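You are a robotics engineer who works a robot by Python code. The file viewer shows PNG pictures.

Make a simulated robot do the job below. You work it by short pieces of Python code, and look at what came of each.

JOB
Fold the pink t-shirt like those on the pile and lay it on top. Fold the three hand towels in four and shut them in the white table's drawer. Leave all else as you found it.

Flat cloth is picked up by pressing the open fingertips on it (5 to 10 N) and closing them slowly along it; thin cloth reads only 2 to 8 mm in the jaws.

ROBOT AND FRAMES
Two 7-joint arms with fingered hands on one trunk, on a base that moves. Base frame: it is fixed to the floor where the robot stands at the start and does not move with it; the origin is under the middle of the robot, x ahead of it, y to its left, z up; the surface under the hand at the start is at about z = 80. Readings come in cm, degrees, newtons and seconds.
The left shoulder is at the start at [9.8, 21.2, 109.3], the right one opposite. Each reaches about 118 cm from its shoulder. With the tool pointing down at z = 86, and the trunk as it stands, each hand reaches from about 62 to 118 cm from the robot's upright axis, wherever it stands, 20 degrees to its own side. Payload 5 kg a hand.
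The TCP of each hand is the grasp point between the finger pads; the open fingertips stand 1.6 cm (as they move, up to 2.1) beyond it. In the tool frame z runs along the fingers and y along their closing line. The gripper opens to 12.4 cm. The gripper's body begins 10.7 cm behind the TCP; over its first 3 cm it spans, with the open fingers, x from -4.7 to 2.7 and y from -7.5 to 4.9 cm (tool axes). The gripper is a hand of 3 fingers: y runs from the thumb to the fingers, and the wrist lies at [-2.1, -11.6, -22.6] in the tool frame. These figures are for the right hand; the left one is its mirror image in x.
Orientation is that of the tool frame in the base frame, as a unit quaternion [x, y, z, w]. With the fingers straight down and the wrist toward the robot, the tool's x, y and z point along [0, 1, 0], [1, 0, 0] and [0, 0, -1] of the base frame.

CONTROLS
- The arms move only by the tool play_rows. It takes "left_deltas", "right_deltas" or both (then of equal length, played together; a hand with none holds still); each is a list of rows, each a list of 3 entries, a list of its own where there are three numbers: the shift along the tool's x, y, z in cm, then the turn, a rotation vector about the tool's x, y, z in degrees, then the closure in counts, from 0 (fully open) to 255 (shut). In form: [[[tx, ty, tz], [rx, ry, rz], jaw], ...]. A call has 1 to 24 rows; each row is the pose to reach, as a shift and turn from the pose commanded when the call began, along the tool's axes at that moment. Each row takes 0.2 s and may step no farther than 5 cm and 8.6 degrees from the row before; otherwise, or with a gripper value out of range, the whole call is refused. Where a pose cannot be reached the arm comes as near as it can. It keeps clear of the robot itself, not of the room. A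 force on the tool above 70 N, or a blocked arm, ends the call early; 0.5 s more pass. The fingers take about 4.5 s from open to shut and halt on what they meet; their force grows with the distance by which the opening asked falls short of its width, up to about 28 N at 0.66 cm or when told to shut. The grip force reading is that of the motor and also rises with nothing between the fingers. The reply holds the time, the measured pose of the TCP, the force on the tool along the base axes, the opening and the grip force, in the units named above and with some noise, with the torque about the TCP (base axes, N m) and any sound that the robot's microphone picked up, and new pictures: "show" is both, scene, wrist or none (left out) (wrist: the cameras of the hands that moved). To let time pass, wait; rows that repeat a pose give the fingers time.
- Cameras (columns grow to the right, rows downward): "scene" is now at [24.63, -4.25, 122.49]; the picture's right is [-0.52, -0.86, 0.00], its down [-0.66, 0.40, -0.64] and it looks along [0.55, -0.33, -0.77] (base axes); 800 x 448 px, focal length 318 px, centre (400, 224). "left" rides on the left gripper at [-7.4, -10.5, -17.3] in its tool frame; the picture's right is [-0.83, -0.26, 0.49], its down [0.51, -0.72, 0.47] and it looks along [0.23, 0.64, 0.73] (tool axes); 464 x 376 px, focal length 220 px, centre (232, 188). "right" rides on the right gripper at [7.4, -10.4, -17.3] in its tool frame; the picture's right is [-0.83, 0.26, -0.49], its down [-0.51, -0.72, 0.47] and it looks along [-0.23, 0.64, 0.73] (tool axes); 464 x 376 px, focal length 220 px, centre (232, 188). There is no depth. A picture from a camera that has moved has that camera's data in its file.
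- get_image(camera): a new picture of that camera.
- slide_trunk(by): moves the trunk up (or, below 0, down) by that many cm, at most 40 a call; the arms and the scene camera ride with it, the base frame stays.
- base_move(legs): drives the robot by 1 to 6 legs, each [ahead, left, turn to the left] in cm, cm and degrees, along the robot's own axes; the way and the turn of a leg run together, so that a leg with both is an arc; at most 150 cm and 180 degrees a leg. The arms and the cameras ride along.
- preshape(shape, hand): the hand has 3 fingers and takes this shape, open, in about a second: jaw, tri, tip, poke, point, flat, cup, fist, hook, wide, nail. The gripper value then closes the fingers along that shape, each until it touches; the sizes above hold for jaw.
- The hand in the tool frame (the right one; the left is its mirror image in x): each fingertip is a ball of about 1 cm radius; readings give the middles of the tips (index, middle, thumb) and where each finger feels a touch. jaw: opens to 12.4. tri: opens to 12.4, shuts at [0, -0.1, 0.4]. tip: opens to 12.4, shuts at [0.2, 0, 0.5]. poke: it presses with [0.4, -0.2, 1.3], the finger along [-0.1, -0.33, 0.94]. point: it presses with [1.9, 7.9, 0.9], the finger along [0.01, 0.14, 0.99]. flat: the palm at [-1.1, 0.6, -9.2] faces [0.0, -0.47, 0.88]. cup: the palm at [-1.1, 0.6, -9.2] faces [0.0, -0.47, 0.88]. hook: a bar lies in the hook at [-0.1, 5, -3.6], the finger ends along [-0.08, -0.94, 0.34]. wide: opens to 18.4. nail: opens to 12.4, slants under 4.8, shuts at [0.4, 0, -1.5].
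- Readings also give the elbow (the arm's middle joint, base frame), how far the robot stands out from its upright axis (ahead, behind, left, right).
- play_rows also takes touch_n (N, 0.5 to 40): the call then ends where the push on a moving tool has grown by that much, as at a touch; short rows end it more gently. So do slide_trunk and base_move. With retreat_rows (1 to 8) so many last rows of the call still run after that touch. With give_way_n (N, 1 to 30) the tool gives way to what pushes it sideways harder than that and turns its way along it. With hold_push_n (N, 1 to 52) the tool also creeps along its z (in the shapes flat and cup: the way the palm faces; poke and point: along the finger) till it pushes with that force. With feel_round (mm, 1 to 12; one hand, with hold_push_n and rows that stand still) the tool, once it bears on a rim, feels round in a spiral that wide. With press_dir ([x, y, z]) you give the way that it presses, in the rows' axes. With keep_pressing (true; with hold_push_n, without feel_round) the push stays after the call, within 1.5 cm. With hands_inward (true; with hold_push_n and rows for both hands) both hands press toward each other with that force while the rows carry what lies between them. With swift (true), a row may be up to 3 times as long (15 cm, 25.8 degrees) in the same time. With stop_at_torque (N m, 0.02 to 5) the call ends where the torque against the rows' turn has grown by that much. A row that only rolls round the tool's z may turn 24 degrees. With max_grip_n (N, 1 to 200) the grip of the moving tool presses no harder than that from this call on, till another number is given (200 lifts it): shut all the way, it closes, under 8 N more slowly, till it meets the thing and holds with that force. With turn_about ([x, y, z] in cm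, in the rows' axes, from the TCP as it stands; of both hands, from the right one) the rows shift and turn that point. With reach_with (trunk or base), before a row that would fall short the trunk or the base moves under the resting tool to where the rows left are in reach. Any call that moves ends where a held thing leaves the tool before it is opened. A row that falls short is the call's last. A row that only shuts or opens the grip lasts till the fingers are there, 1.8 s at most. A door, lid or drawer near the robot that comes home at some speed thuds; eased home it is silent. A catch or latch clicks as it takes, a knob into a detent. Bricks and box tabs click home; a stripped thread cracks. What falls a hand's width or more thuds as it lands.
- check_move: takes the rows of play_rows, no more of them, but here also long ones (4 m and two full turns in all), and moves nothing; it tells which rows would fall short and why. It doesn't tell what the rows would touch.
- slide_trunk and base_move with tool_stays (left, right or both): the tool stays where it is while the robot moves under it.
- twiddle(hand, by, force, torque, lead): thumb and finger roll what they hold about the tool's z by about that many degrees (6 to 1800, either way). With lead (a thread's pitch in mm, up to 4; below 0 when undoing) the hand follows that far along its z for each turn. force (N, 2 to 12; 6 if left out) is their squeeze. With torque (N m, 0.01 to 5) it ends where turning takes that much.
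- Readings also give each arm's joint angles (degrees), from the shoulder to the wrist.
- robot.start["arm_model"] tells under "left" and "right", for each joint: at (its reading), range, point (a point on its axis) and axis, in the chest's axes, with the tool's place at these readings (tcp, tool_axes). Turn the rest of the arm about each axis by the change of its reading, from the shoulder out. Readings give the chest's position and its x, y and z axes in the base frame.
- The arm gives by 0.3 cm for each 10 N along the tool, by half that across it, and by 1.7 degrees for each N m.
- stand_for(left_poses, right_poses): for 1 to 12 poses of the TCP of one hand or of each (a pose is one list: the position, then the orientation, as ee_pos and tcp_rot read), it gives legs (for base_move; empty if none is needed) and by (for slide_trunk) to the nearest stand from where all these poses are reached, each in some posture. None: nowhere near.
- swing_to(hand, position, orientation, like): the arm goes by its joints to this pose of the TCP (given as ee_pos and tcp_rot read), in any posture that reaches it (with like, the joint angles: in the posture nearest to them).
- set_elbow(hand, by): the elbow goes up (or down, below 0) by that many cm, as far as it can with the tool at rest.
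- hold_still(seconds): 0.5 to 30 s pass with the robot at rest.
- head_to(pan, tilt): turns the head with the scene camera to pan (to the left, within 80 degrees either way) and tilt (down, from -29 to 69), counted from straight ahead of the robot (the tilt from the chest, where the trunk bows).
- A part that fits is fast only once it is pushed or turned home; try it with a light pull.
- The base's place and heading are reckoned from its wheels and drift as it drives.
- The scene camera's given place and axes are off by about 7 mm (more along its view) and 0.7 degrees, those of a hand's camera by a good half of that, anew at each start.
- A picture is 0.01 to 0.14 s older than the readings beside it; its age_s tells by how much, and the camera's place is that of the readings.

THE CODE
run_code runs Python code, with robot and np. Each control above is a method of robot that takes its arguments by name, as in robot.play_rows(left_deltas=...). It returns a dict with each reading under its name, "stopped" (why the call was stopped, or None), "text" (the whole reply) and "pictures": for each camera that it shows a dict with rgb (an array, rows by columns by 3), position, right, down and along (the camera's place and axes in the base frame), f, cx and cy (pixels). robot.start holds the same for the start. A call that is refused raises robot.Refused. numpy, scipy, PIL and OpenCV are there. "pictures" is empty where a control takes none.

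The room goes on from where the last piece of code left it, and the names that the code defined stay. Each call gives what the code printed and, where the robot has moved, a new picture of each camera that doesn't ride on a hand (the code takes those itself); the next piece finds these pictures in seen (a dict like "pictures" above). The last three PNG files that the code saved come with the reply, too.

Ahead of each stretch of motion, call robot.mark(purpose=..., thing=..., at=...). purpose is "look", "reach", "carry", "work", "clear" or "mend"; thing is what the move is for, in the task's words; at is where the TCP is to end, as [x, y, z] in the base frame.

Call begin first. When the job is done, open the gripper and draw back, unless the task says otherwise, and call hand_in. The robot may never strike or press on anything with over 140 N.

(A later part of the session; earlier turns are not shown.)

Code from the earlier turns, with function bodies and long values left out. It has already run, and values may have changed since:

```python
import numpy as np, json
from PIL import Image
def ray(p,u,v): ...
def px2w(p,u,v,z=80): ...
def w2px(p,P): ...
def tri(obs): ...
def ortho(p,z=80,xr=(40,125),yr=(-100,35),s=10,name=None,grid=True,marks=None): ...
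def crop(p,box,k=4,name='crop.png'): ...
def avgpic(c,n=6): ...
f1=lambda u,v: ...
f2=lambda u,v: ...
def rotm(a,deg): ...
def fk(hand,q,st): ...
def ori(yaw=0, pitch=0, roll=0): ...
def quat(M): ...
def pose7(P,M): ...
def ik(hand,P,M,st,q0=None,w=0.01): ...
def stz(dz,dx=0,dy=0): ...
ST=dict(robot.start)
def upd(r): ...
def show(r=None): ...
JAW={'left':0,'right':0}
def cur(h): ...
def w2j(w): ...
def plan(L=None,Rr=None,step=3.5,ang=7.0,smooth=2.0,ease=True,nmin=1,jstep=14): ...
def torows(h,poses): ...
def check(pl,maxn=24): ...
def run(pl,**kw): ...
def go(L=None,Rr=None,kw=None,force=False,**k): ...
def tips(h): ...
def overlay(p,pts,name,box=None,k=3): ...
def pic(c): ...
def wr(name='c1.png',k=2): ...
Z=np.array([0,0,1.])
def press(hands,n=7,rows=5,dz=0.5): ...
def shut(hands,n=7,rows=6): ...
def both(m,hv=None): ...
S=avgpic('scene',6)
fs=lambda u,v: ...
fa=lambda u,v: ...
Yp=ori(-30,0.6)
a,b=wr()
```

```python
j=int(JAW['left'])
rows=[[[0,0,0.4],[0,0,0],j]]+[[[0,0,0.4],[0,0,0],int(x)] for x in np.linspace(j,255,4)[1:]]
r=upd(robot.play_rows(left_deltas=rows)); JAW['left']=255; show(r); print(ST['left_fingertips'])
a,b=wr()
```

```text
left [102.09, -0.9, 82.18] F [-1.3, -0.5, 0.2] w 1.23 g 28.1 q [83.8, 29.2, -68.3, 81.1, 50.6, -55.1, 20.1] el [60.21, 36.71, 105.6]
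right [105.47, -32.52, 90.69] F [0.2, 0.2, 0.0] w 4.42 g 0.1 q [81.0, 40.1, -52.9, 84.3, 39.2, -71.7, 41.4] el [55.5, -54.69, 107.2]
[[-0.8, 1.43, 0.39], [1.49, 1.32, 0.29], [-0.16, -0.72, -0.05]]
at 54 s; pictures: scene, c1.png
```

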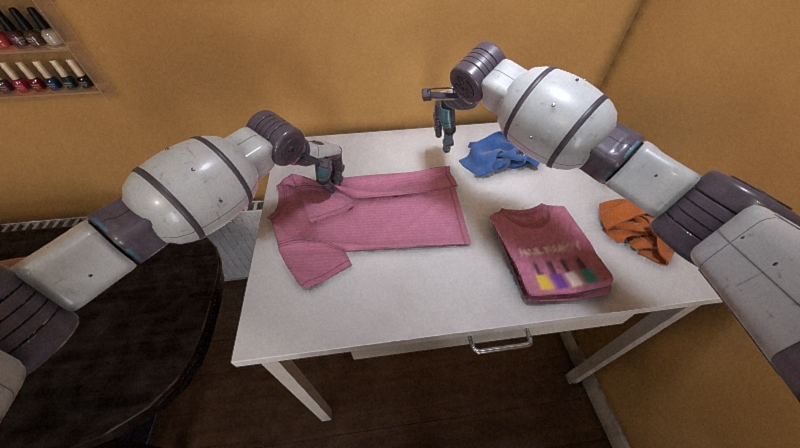

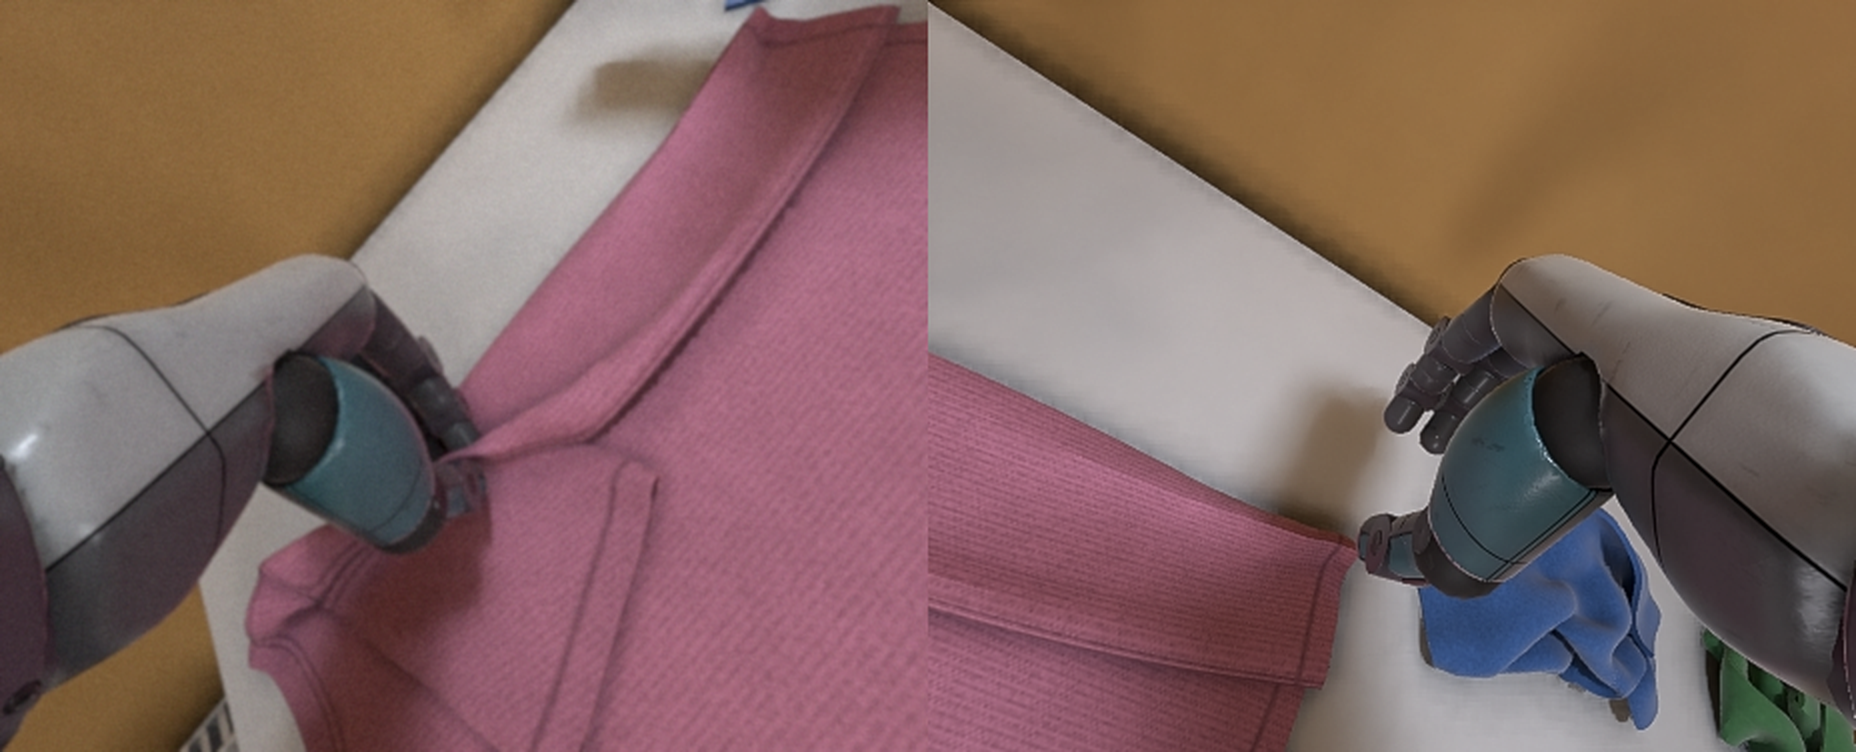

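```python
PL,_=cur('left')
robot.mark(purpose='mend',thing='pink t-shirt',at=list(PL+[6.5,-0.6,1.6]))
r=go([(PL+[1.5,-0.1,2.2],ori(-25)),(PL+[4.5,-0.4,2.8],ori(-15)),(PL+[6.6,-0.6,1.6],ori(-10))],None,step=1.2,smooth=0.8)
a,b=wr(); S=avgpic('scene',3); ortho(S,z=81,xr=(55,125),yr=(-50,24),s=15,name='c2.png')
```

```text
left [108.66, -1.58, 83.8] F [-0.5, -0.3, 0.3] w 0.62 g 27.9 q [86.5, 21.1, -66.2, 70.3, 39.5, -62.1, 38.2] el [63.32, 30.39, 106.38]
right [105.47, -32.52, 90.71] F [0.2, 0.3, 0.1] w 4.42 g 0.0 q [81.0, 40.1, -52.9, 84.3, 39.2, -71.7, 41.4] el [55.5, -54.69, 107.2]
at 56 s; pictures: scene, c1.png, c2.png
```

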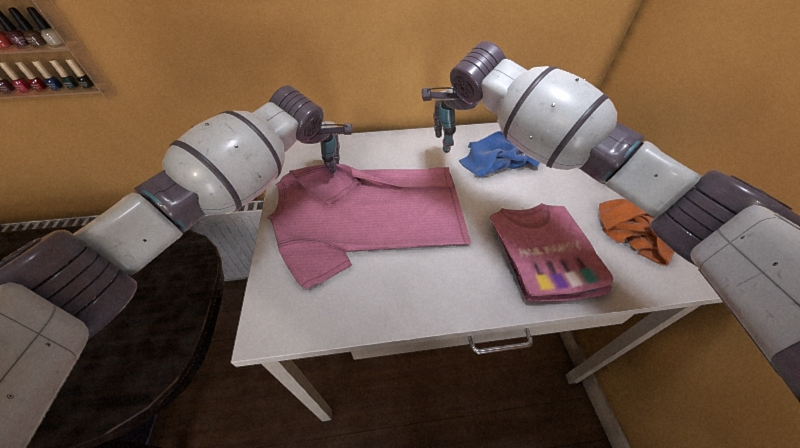

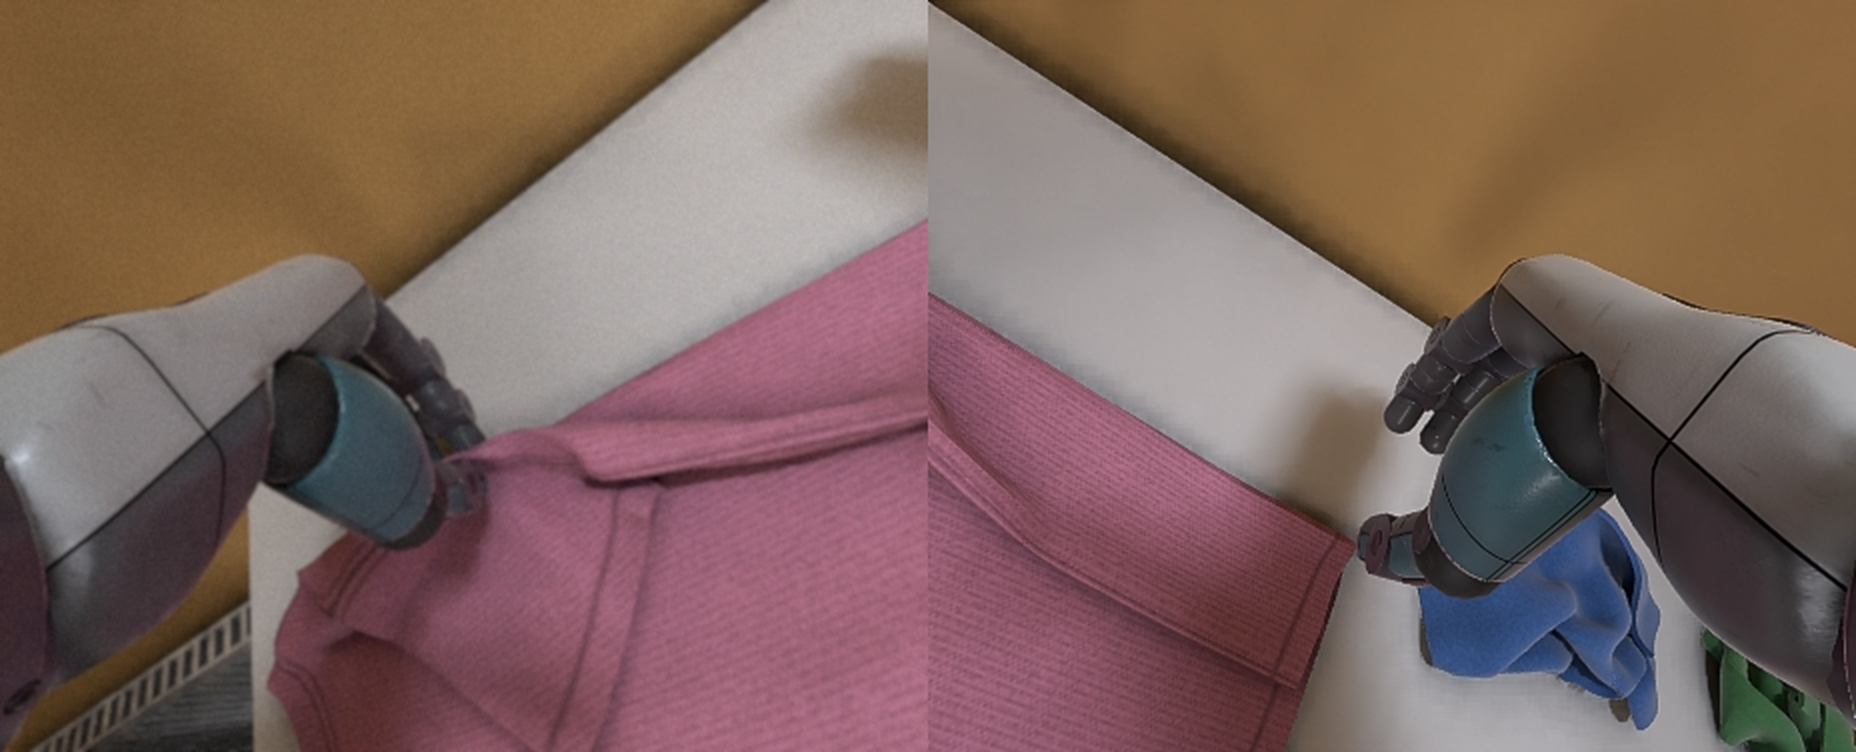

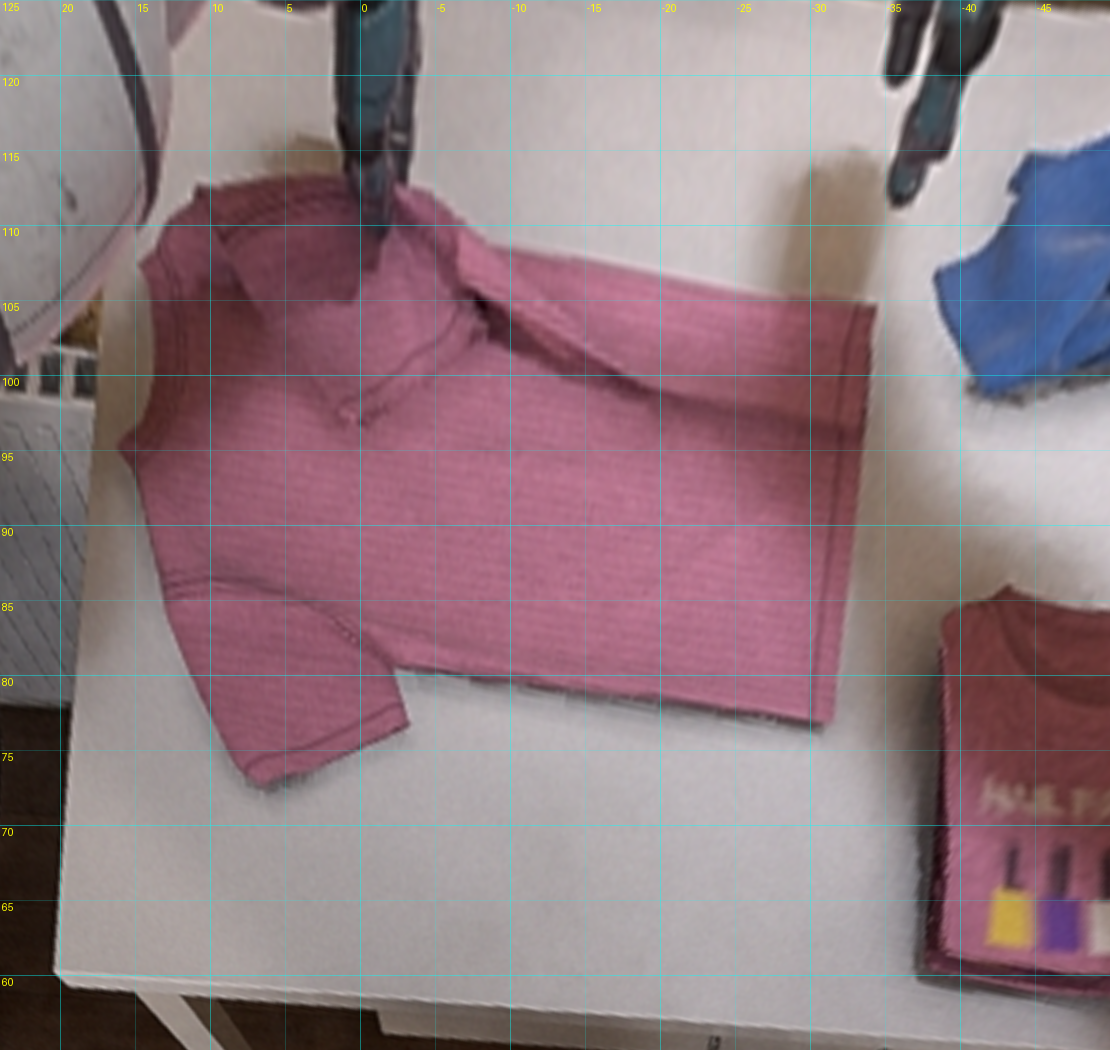

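```python
PL,_=cur('left')
robot.mark(purpose='mend',thing='pink t-shirt',at=list(PL+[-5,1,6]))
r=go([(PL+[-1.5,0.3,1.0],ori(-8)),(PL+[-4.2,0.9,-0.2],ori(-7)),(PL+[-5,1.0,-0.4],ori(-7),w2j(3.0)),(PL+[-5.5,1.0,2],ori(-7),w2j(4.5)),(PL+[-7,1.5,6.5],ori(-7),w2j(4.5))],None,step=1.3,smooth=0.5,jstep=12)
a,b=wr(); S=avgpic('scene',3); ortho(S,z=81,xr=(55,125),yr=(-50,24),s=15,name='c2.png')
```

```text
left [101.71, -0.02, 90.24] F [-0.6, -0.1, 0.1] w 4.25 g 0.0 q [86.2, 28.8, -64.9, 88.9, 38.1, -72.9, 47.3] el [61.21, 36.39, 107.29]
right [105.47, -32.53, 90.68] F [0.0, 0.0, 0.2] w 4.42 g 0.1 q [81.0, 40.1, -52.9, 84.2, 39.2, -71.7, 41.4] el [55.5, -54.69, 107.2]
at 60 s; pictures: scene, c1.png, c2.png
```

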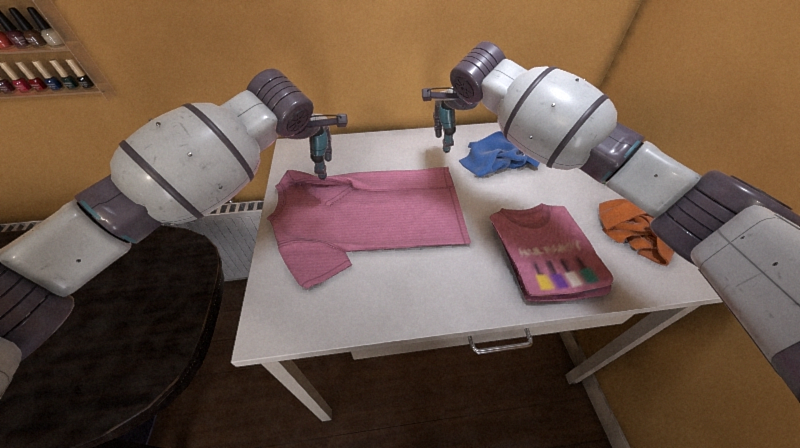

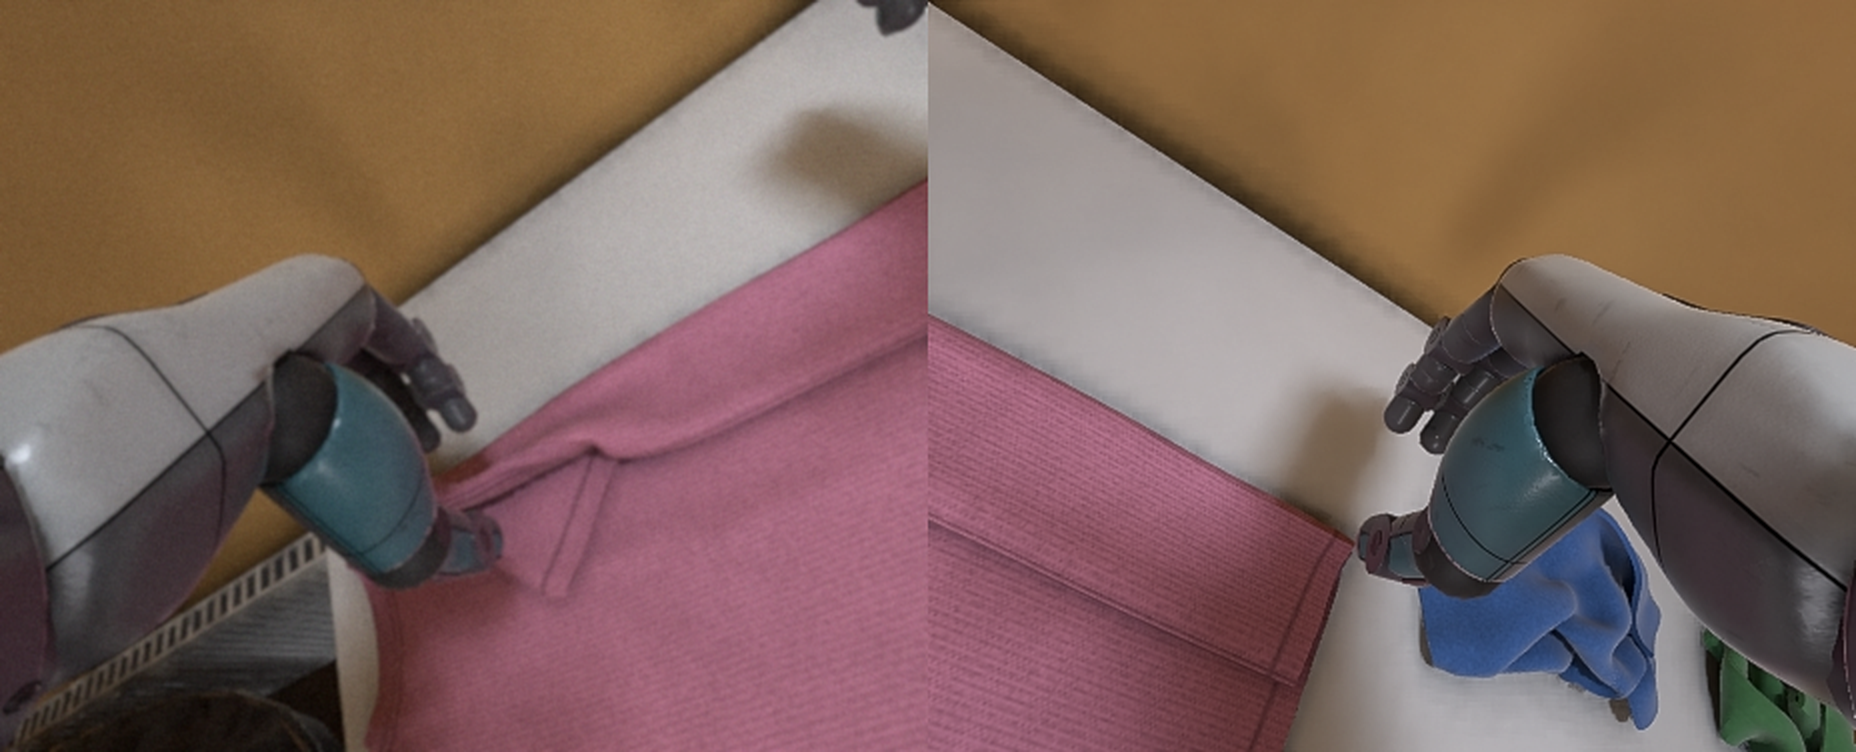

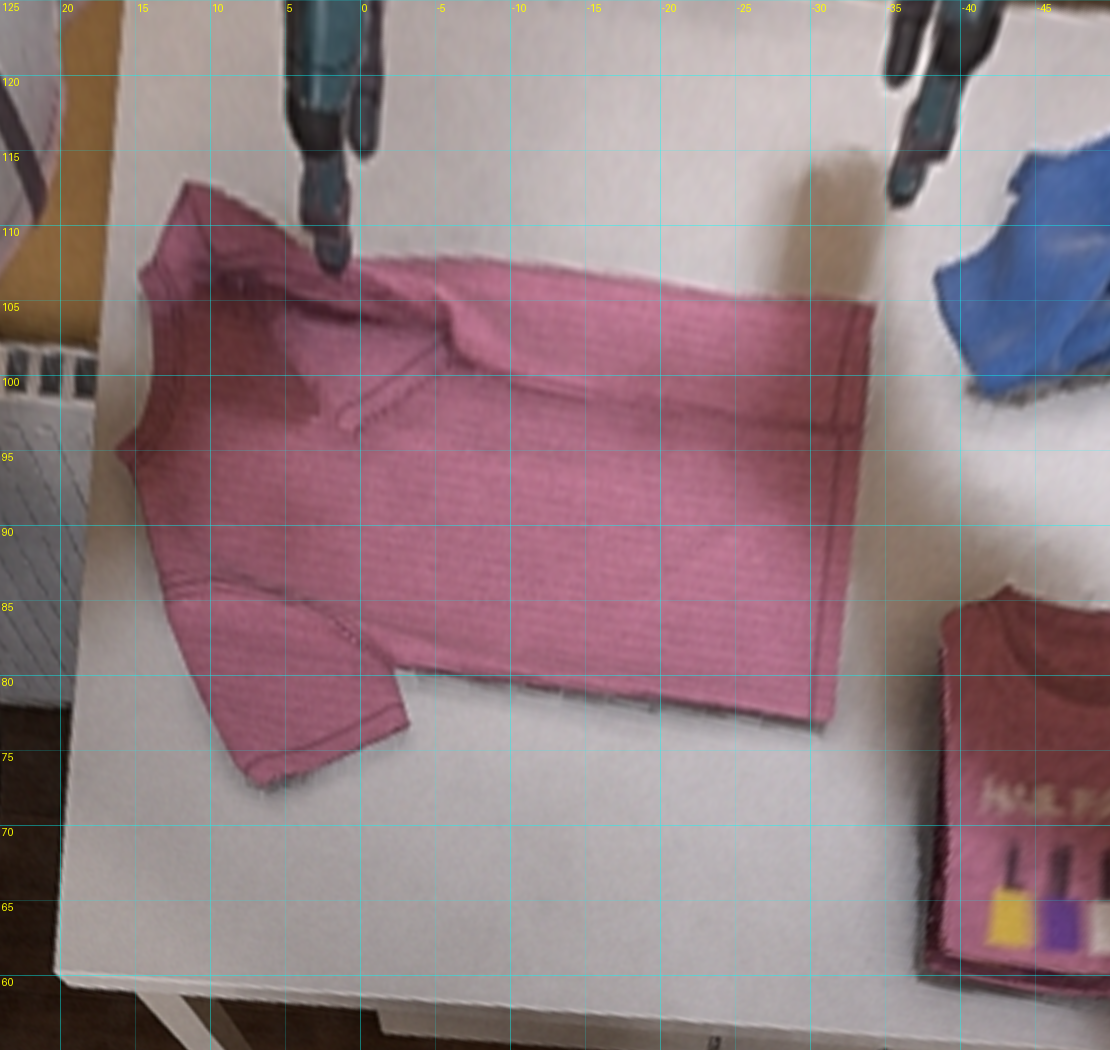

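```python
S=avgpic('scene',6); a=avgpic('left',6)
crop(S,(255,155,485,300),6,'c1.png'); crop(a,(160,160,400,376),5,'c2.png')
ortho(S,z=80.5,xr=(68,116),yr=(-38,20),s=22,name='c3.png')
```

```text
at 60 s; pictures: c1.png, c2.png, c3.png
```

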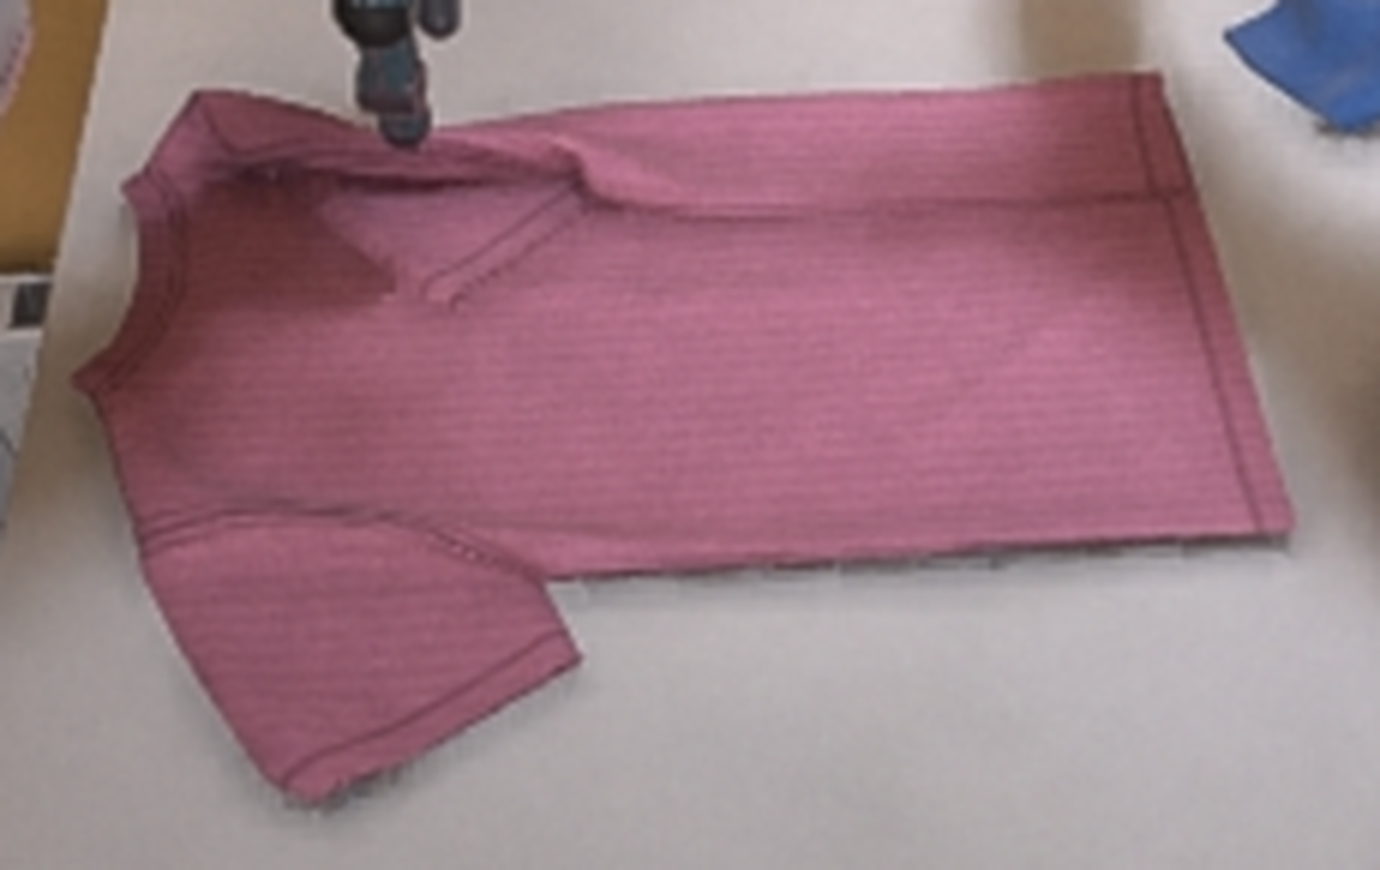

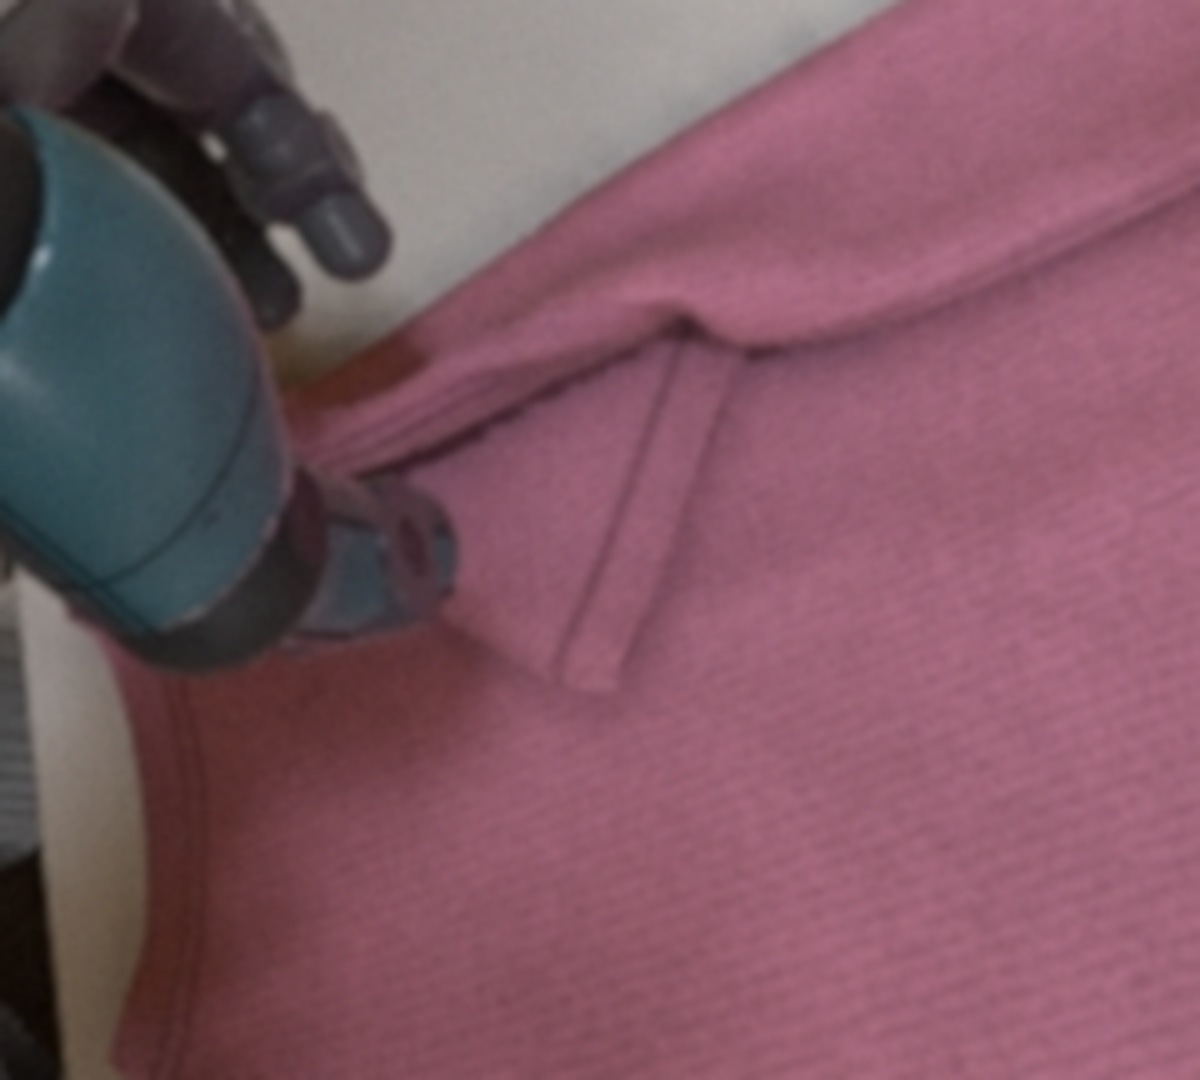

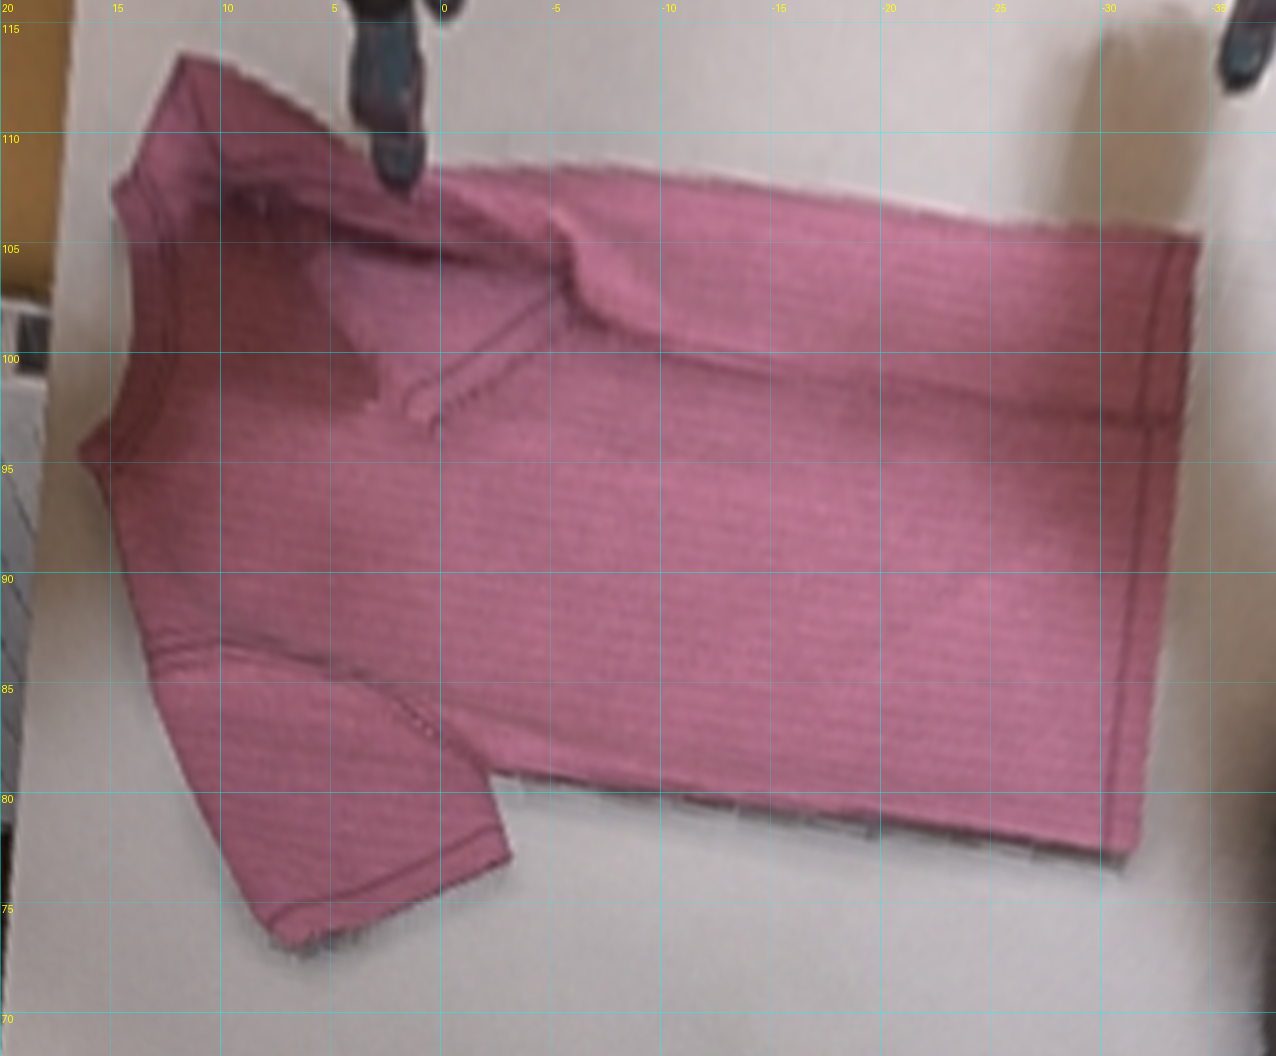

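```python
robot.mark(purpose='mend',thing='pink t-shirt',at=[99.9,0.8,82.1])
Yp=ori(-7,1.0)
r=go([((100.2,0.6,86),Yp,w2j(3.4)),((99.9,0.7,82.1),Yp,w2j(3.4))],None,step=1.6,smooth=0.5)
j=int(JAW['left'])
rows=[[[0,0,0],[0,0,0],int(x)] for x in np.linspace(j,255,4)[1:]]
r=upd(robot.play_rows(left_deltas=rows)); JAW['left']=255; show(r); print(ST['left_fingertips'])
a,b=wr()
```

```text
left [99.85, 0.71, 82.07] F [-0.3, -0.1, 0.6] w 3.3 g 0.1 q [81.0, 30.2, -67.7, 89.2, 32.8, -66.8, 50.4] el [58.79, 37.41, 103.89]
right [105.46, -32.52, 90.7] F [0.1, 0.1, -0.1] w 4.42 g 0.1 q [81.0, 40.1, -52.9, 84.3, 39.2, -71.8, 41.4] el [55.5, -54.69, 107.2]
left [99.87, 0.7, 82.08] F [-0.5, -0.1, 0.1] w 0.92 g 28.3 q [81.0, 30.2, -67.7, 89.2, 32.8, -66.8, 50.4] el [58.79, 37.41, 103.89]
right [105.47, -32.52, 90.7] F [0.2, 0.3, -0.1] w 4.42 g 0.0 q [81.1, 40.1, -52.9, 84.3, 39.2, -71.8, 41.4] el [55.5, -54.69, 107.2]
[[-0.87, 1.1, 0.28], [1.52, 0.91, 0.11], [0.12, -0.35, -0.07]]
at 64 s; pictures: scene, c1.png
```

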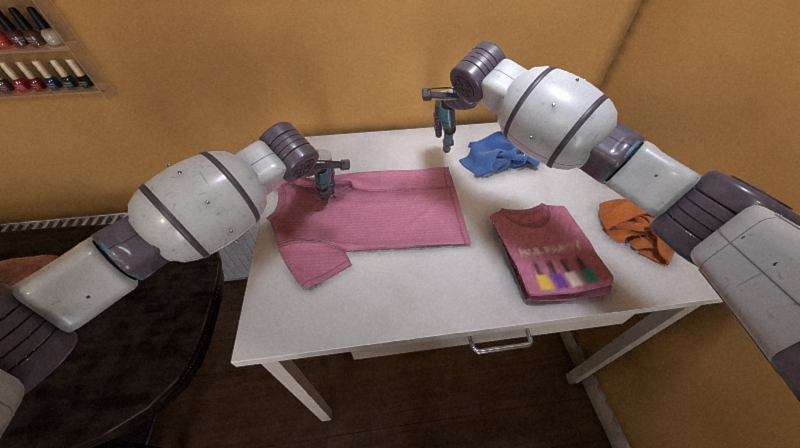

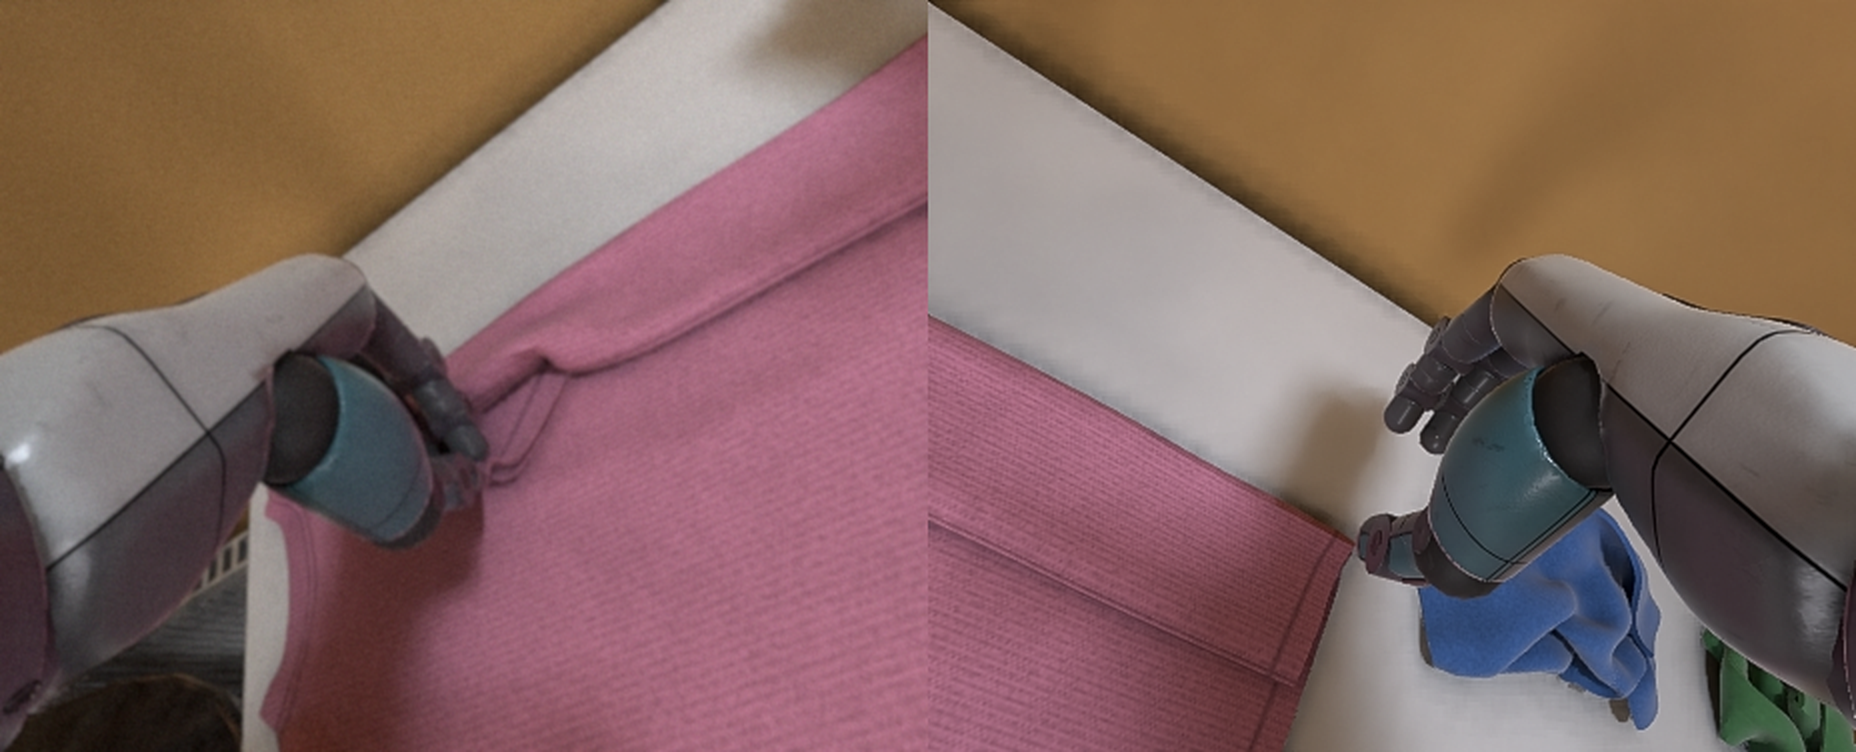

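```python
robot.mark(purpose='mend',thing='pink t-shirt',at=[95.2,3.6,82.7])
r=go([((99,1.2,83),),((95.0,3.4,82.7),)],None,step=1.2,smooth=0.5)
a,b=wr(); S=avgpic('scene',3); ortho(S,z=81,xr=(55,125),yr=(-50,24),s=15,name='c2.png')
```

```text
STOPPED: stopped in row 6 (left hand): the held thing left the tool; the commanded pose is now the measured one
left [94.97, 3.36, 82.75] F [-0.5, -0.3, 0.1] w 0.0 g 28.1 q [78.9, 36.2, -67.4, 98.8, 32.2, -69.2, 53.3] el [56.0, 41.81, 103.91]
right [105.48, -32.53, 90.71] F [-0.1, 0.0, -0.2] w 4.42 g 0.1 q [81.2, 40.1, -52.9, 84.4, 39.2, -71.9, 41.4] el [55.48, -54.8, 107.11]
at 66 s; pictures: scene, c1.png, c2.png
```

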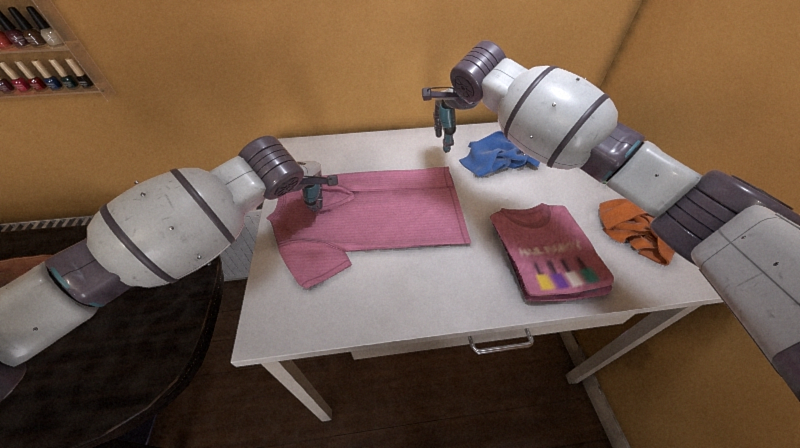

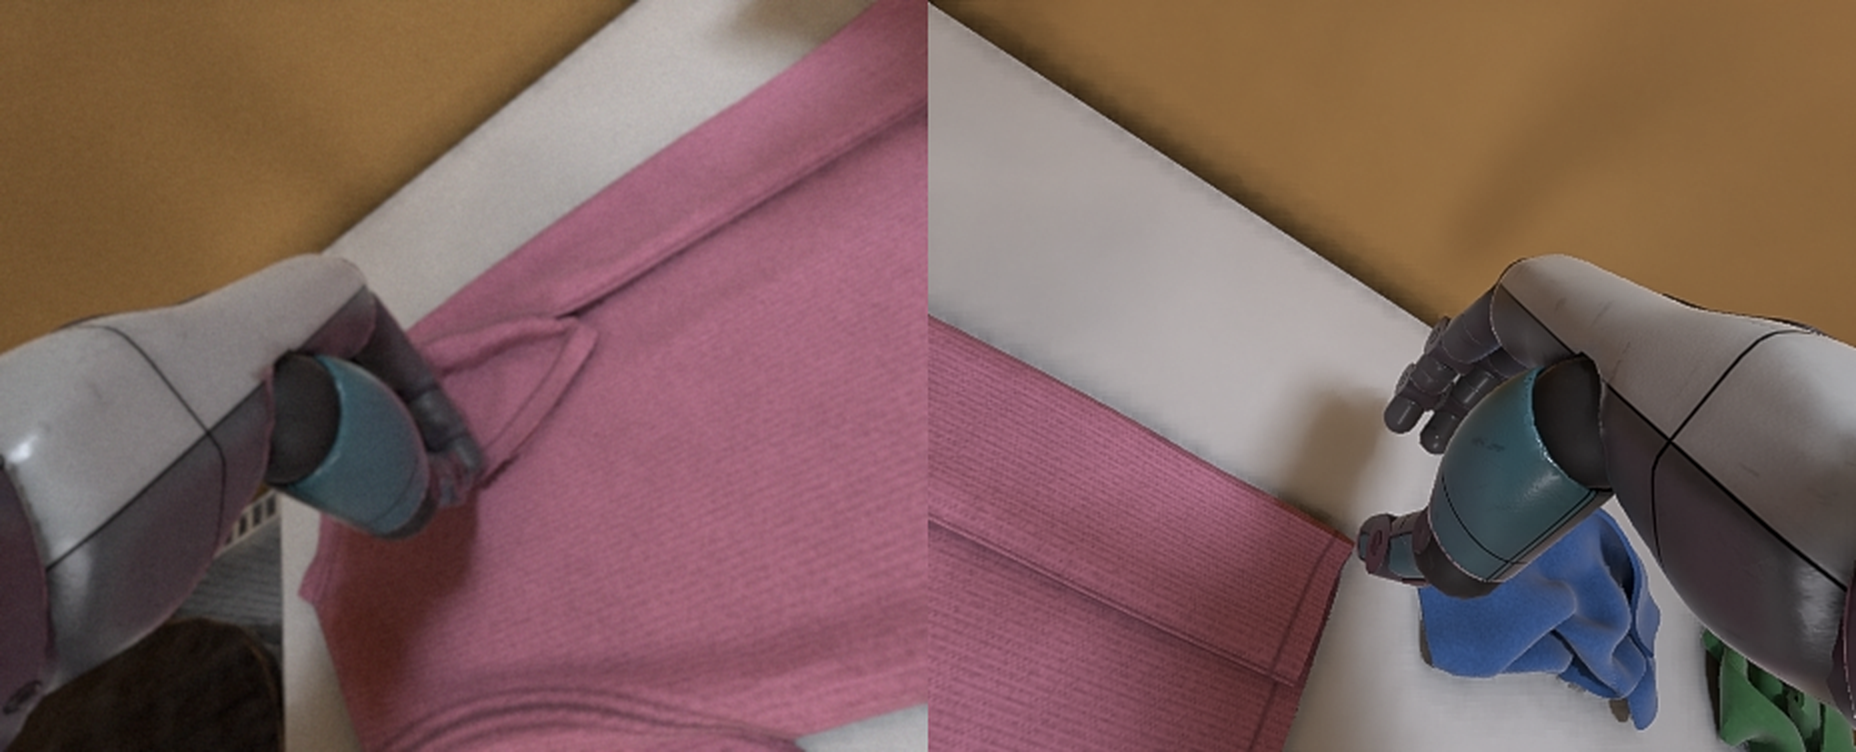

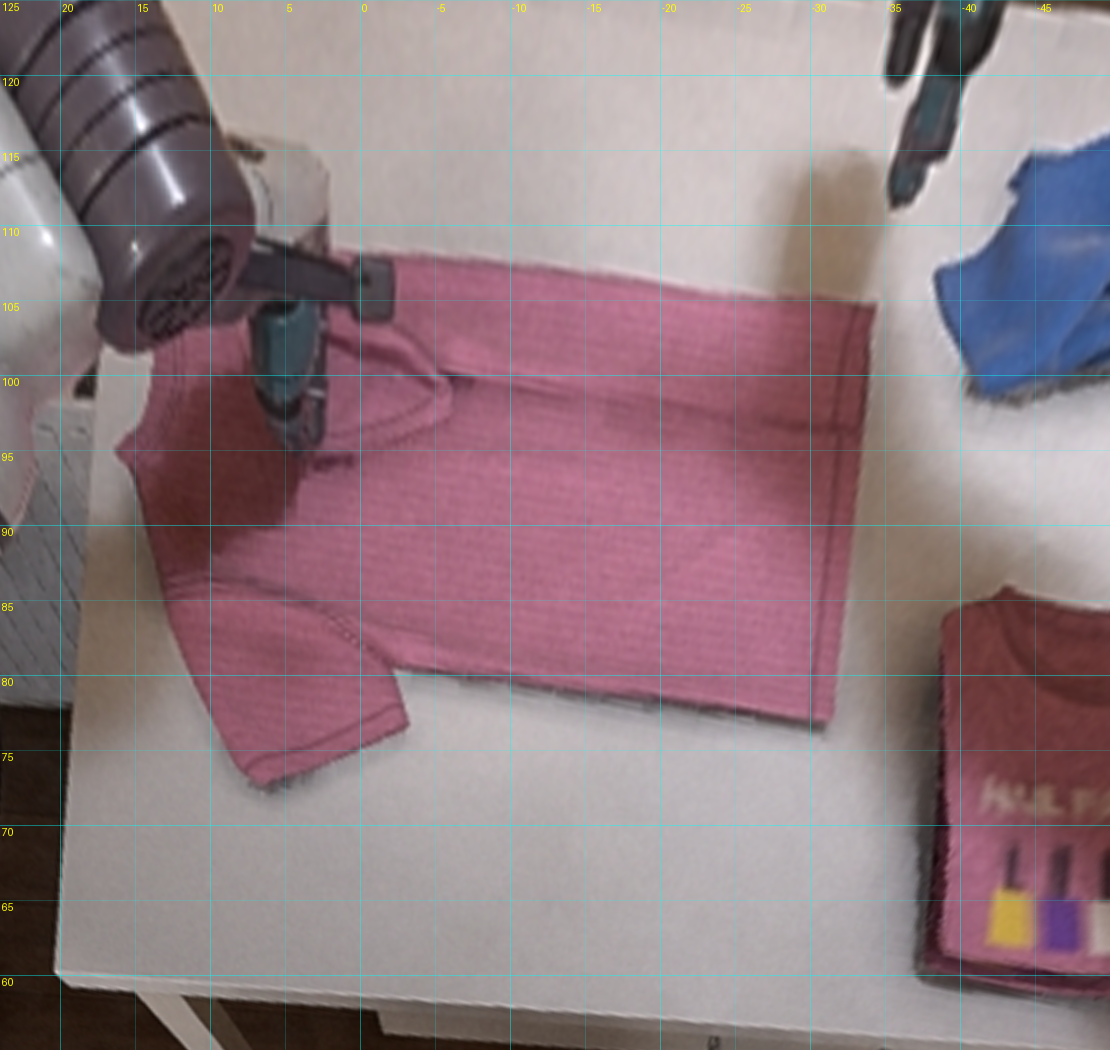

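```python
JAW['left']=255
O=np.array([100.8,14.3,0]); th=np.radians(-7.1); cd=np.array([np.cos(th),np.sin(th),0]); ad=np.array([-cd[1],cd[0],0])
def sp(s,t,z): return O+s*cd+t*ad+z*Z
Yl=ori(-7,0.6); Yr=ori(-7,1.2)
robot.mark(purpose='reach',thing='pink t-shirt',at=list(sp(-14.8,-45.7,83.2)))
r=go([((94,3.6,86.5),Yl,w2j(1)),((81,4.4,87.5),Yl,w2j(4.2)),((77.3,4.6,83),Yl,w2j(4.2))],
     [((101,-32,90),Yr,w2j(4)),((84,-29.6,88),Yr,w2j(3.2)),(sp(-14.8,-45.7,83.4),Yr,w2j(3.2))],step=3,smooth=1.5)
def look(zc=80.4,span=11,s=22):
    ims=[]
    for h in ['left','right']:
        p=avgpic(h,3); P,_=cur(h)
        ims.append(np.array(ortho(p,z=zc,xr=(P[0]-span,P[0]+span+4),yr=(P[1]-span,P[1]+span),s=s,marks=list(tips(h)))))
    hh=min(i.shape[0] for i in ims)
    Image.fromarray(np.concatenate([i[:hh] for i in ims],1)).save('c3.png')
look(); S=avgpic('scene',3); ortho(S,z=80.6,xr=(55,125),yr=(-50,24),s=15,name='c2.png',marks=list(tips('left'))+list(tips('right')))
```

```text
left [77.29, 4.63, 83.04] F [-0.8, 0.1, 0.6] w 4.2 g 0.0 q [70.5, 46.9, -68.6, 125.0, 24.9, -78.9, 65.2] el [48.29, 48.9, 103.0]
right [80.42, -29.15, 83.39] F [0.1, 0.1, -0.1] w 3.28 g 0.0 q [60.1, 56.7, -53.6, 122.7, 26.1, -76.6, 65.8] el [40.6, -64.5, 104.4]
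at 69 s; pictures: scene, c3.png, c2.png
```

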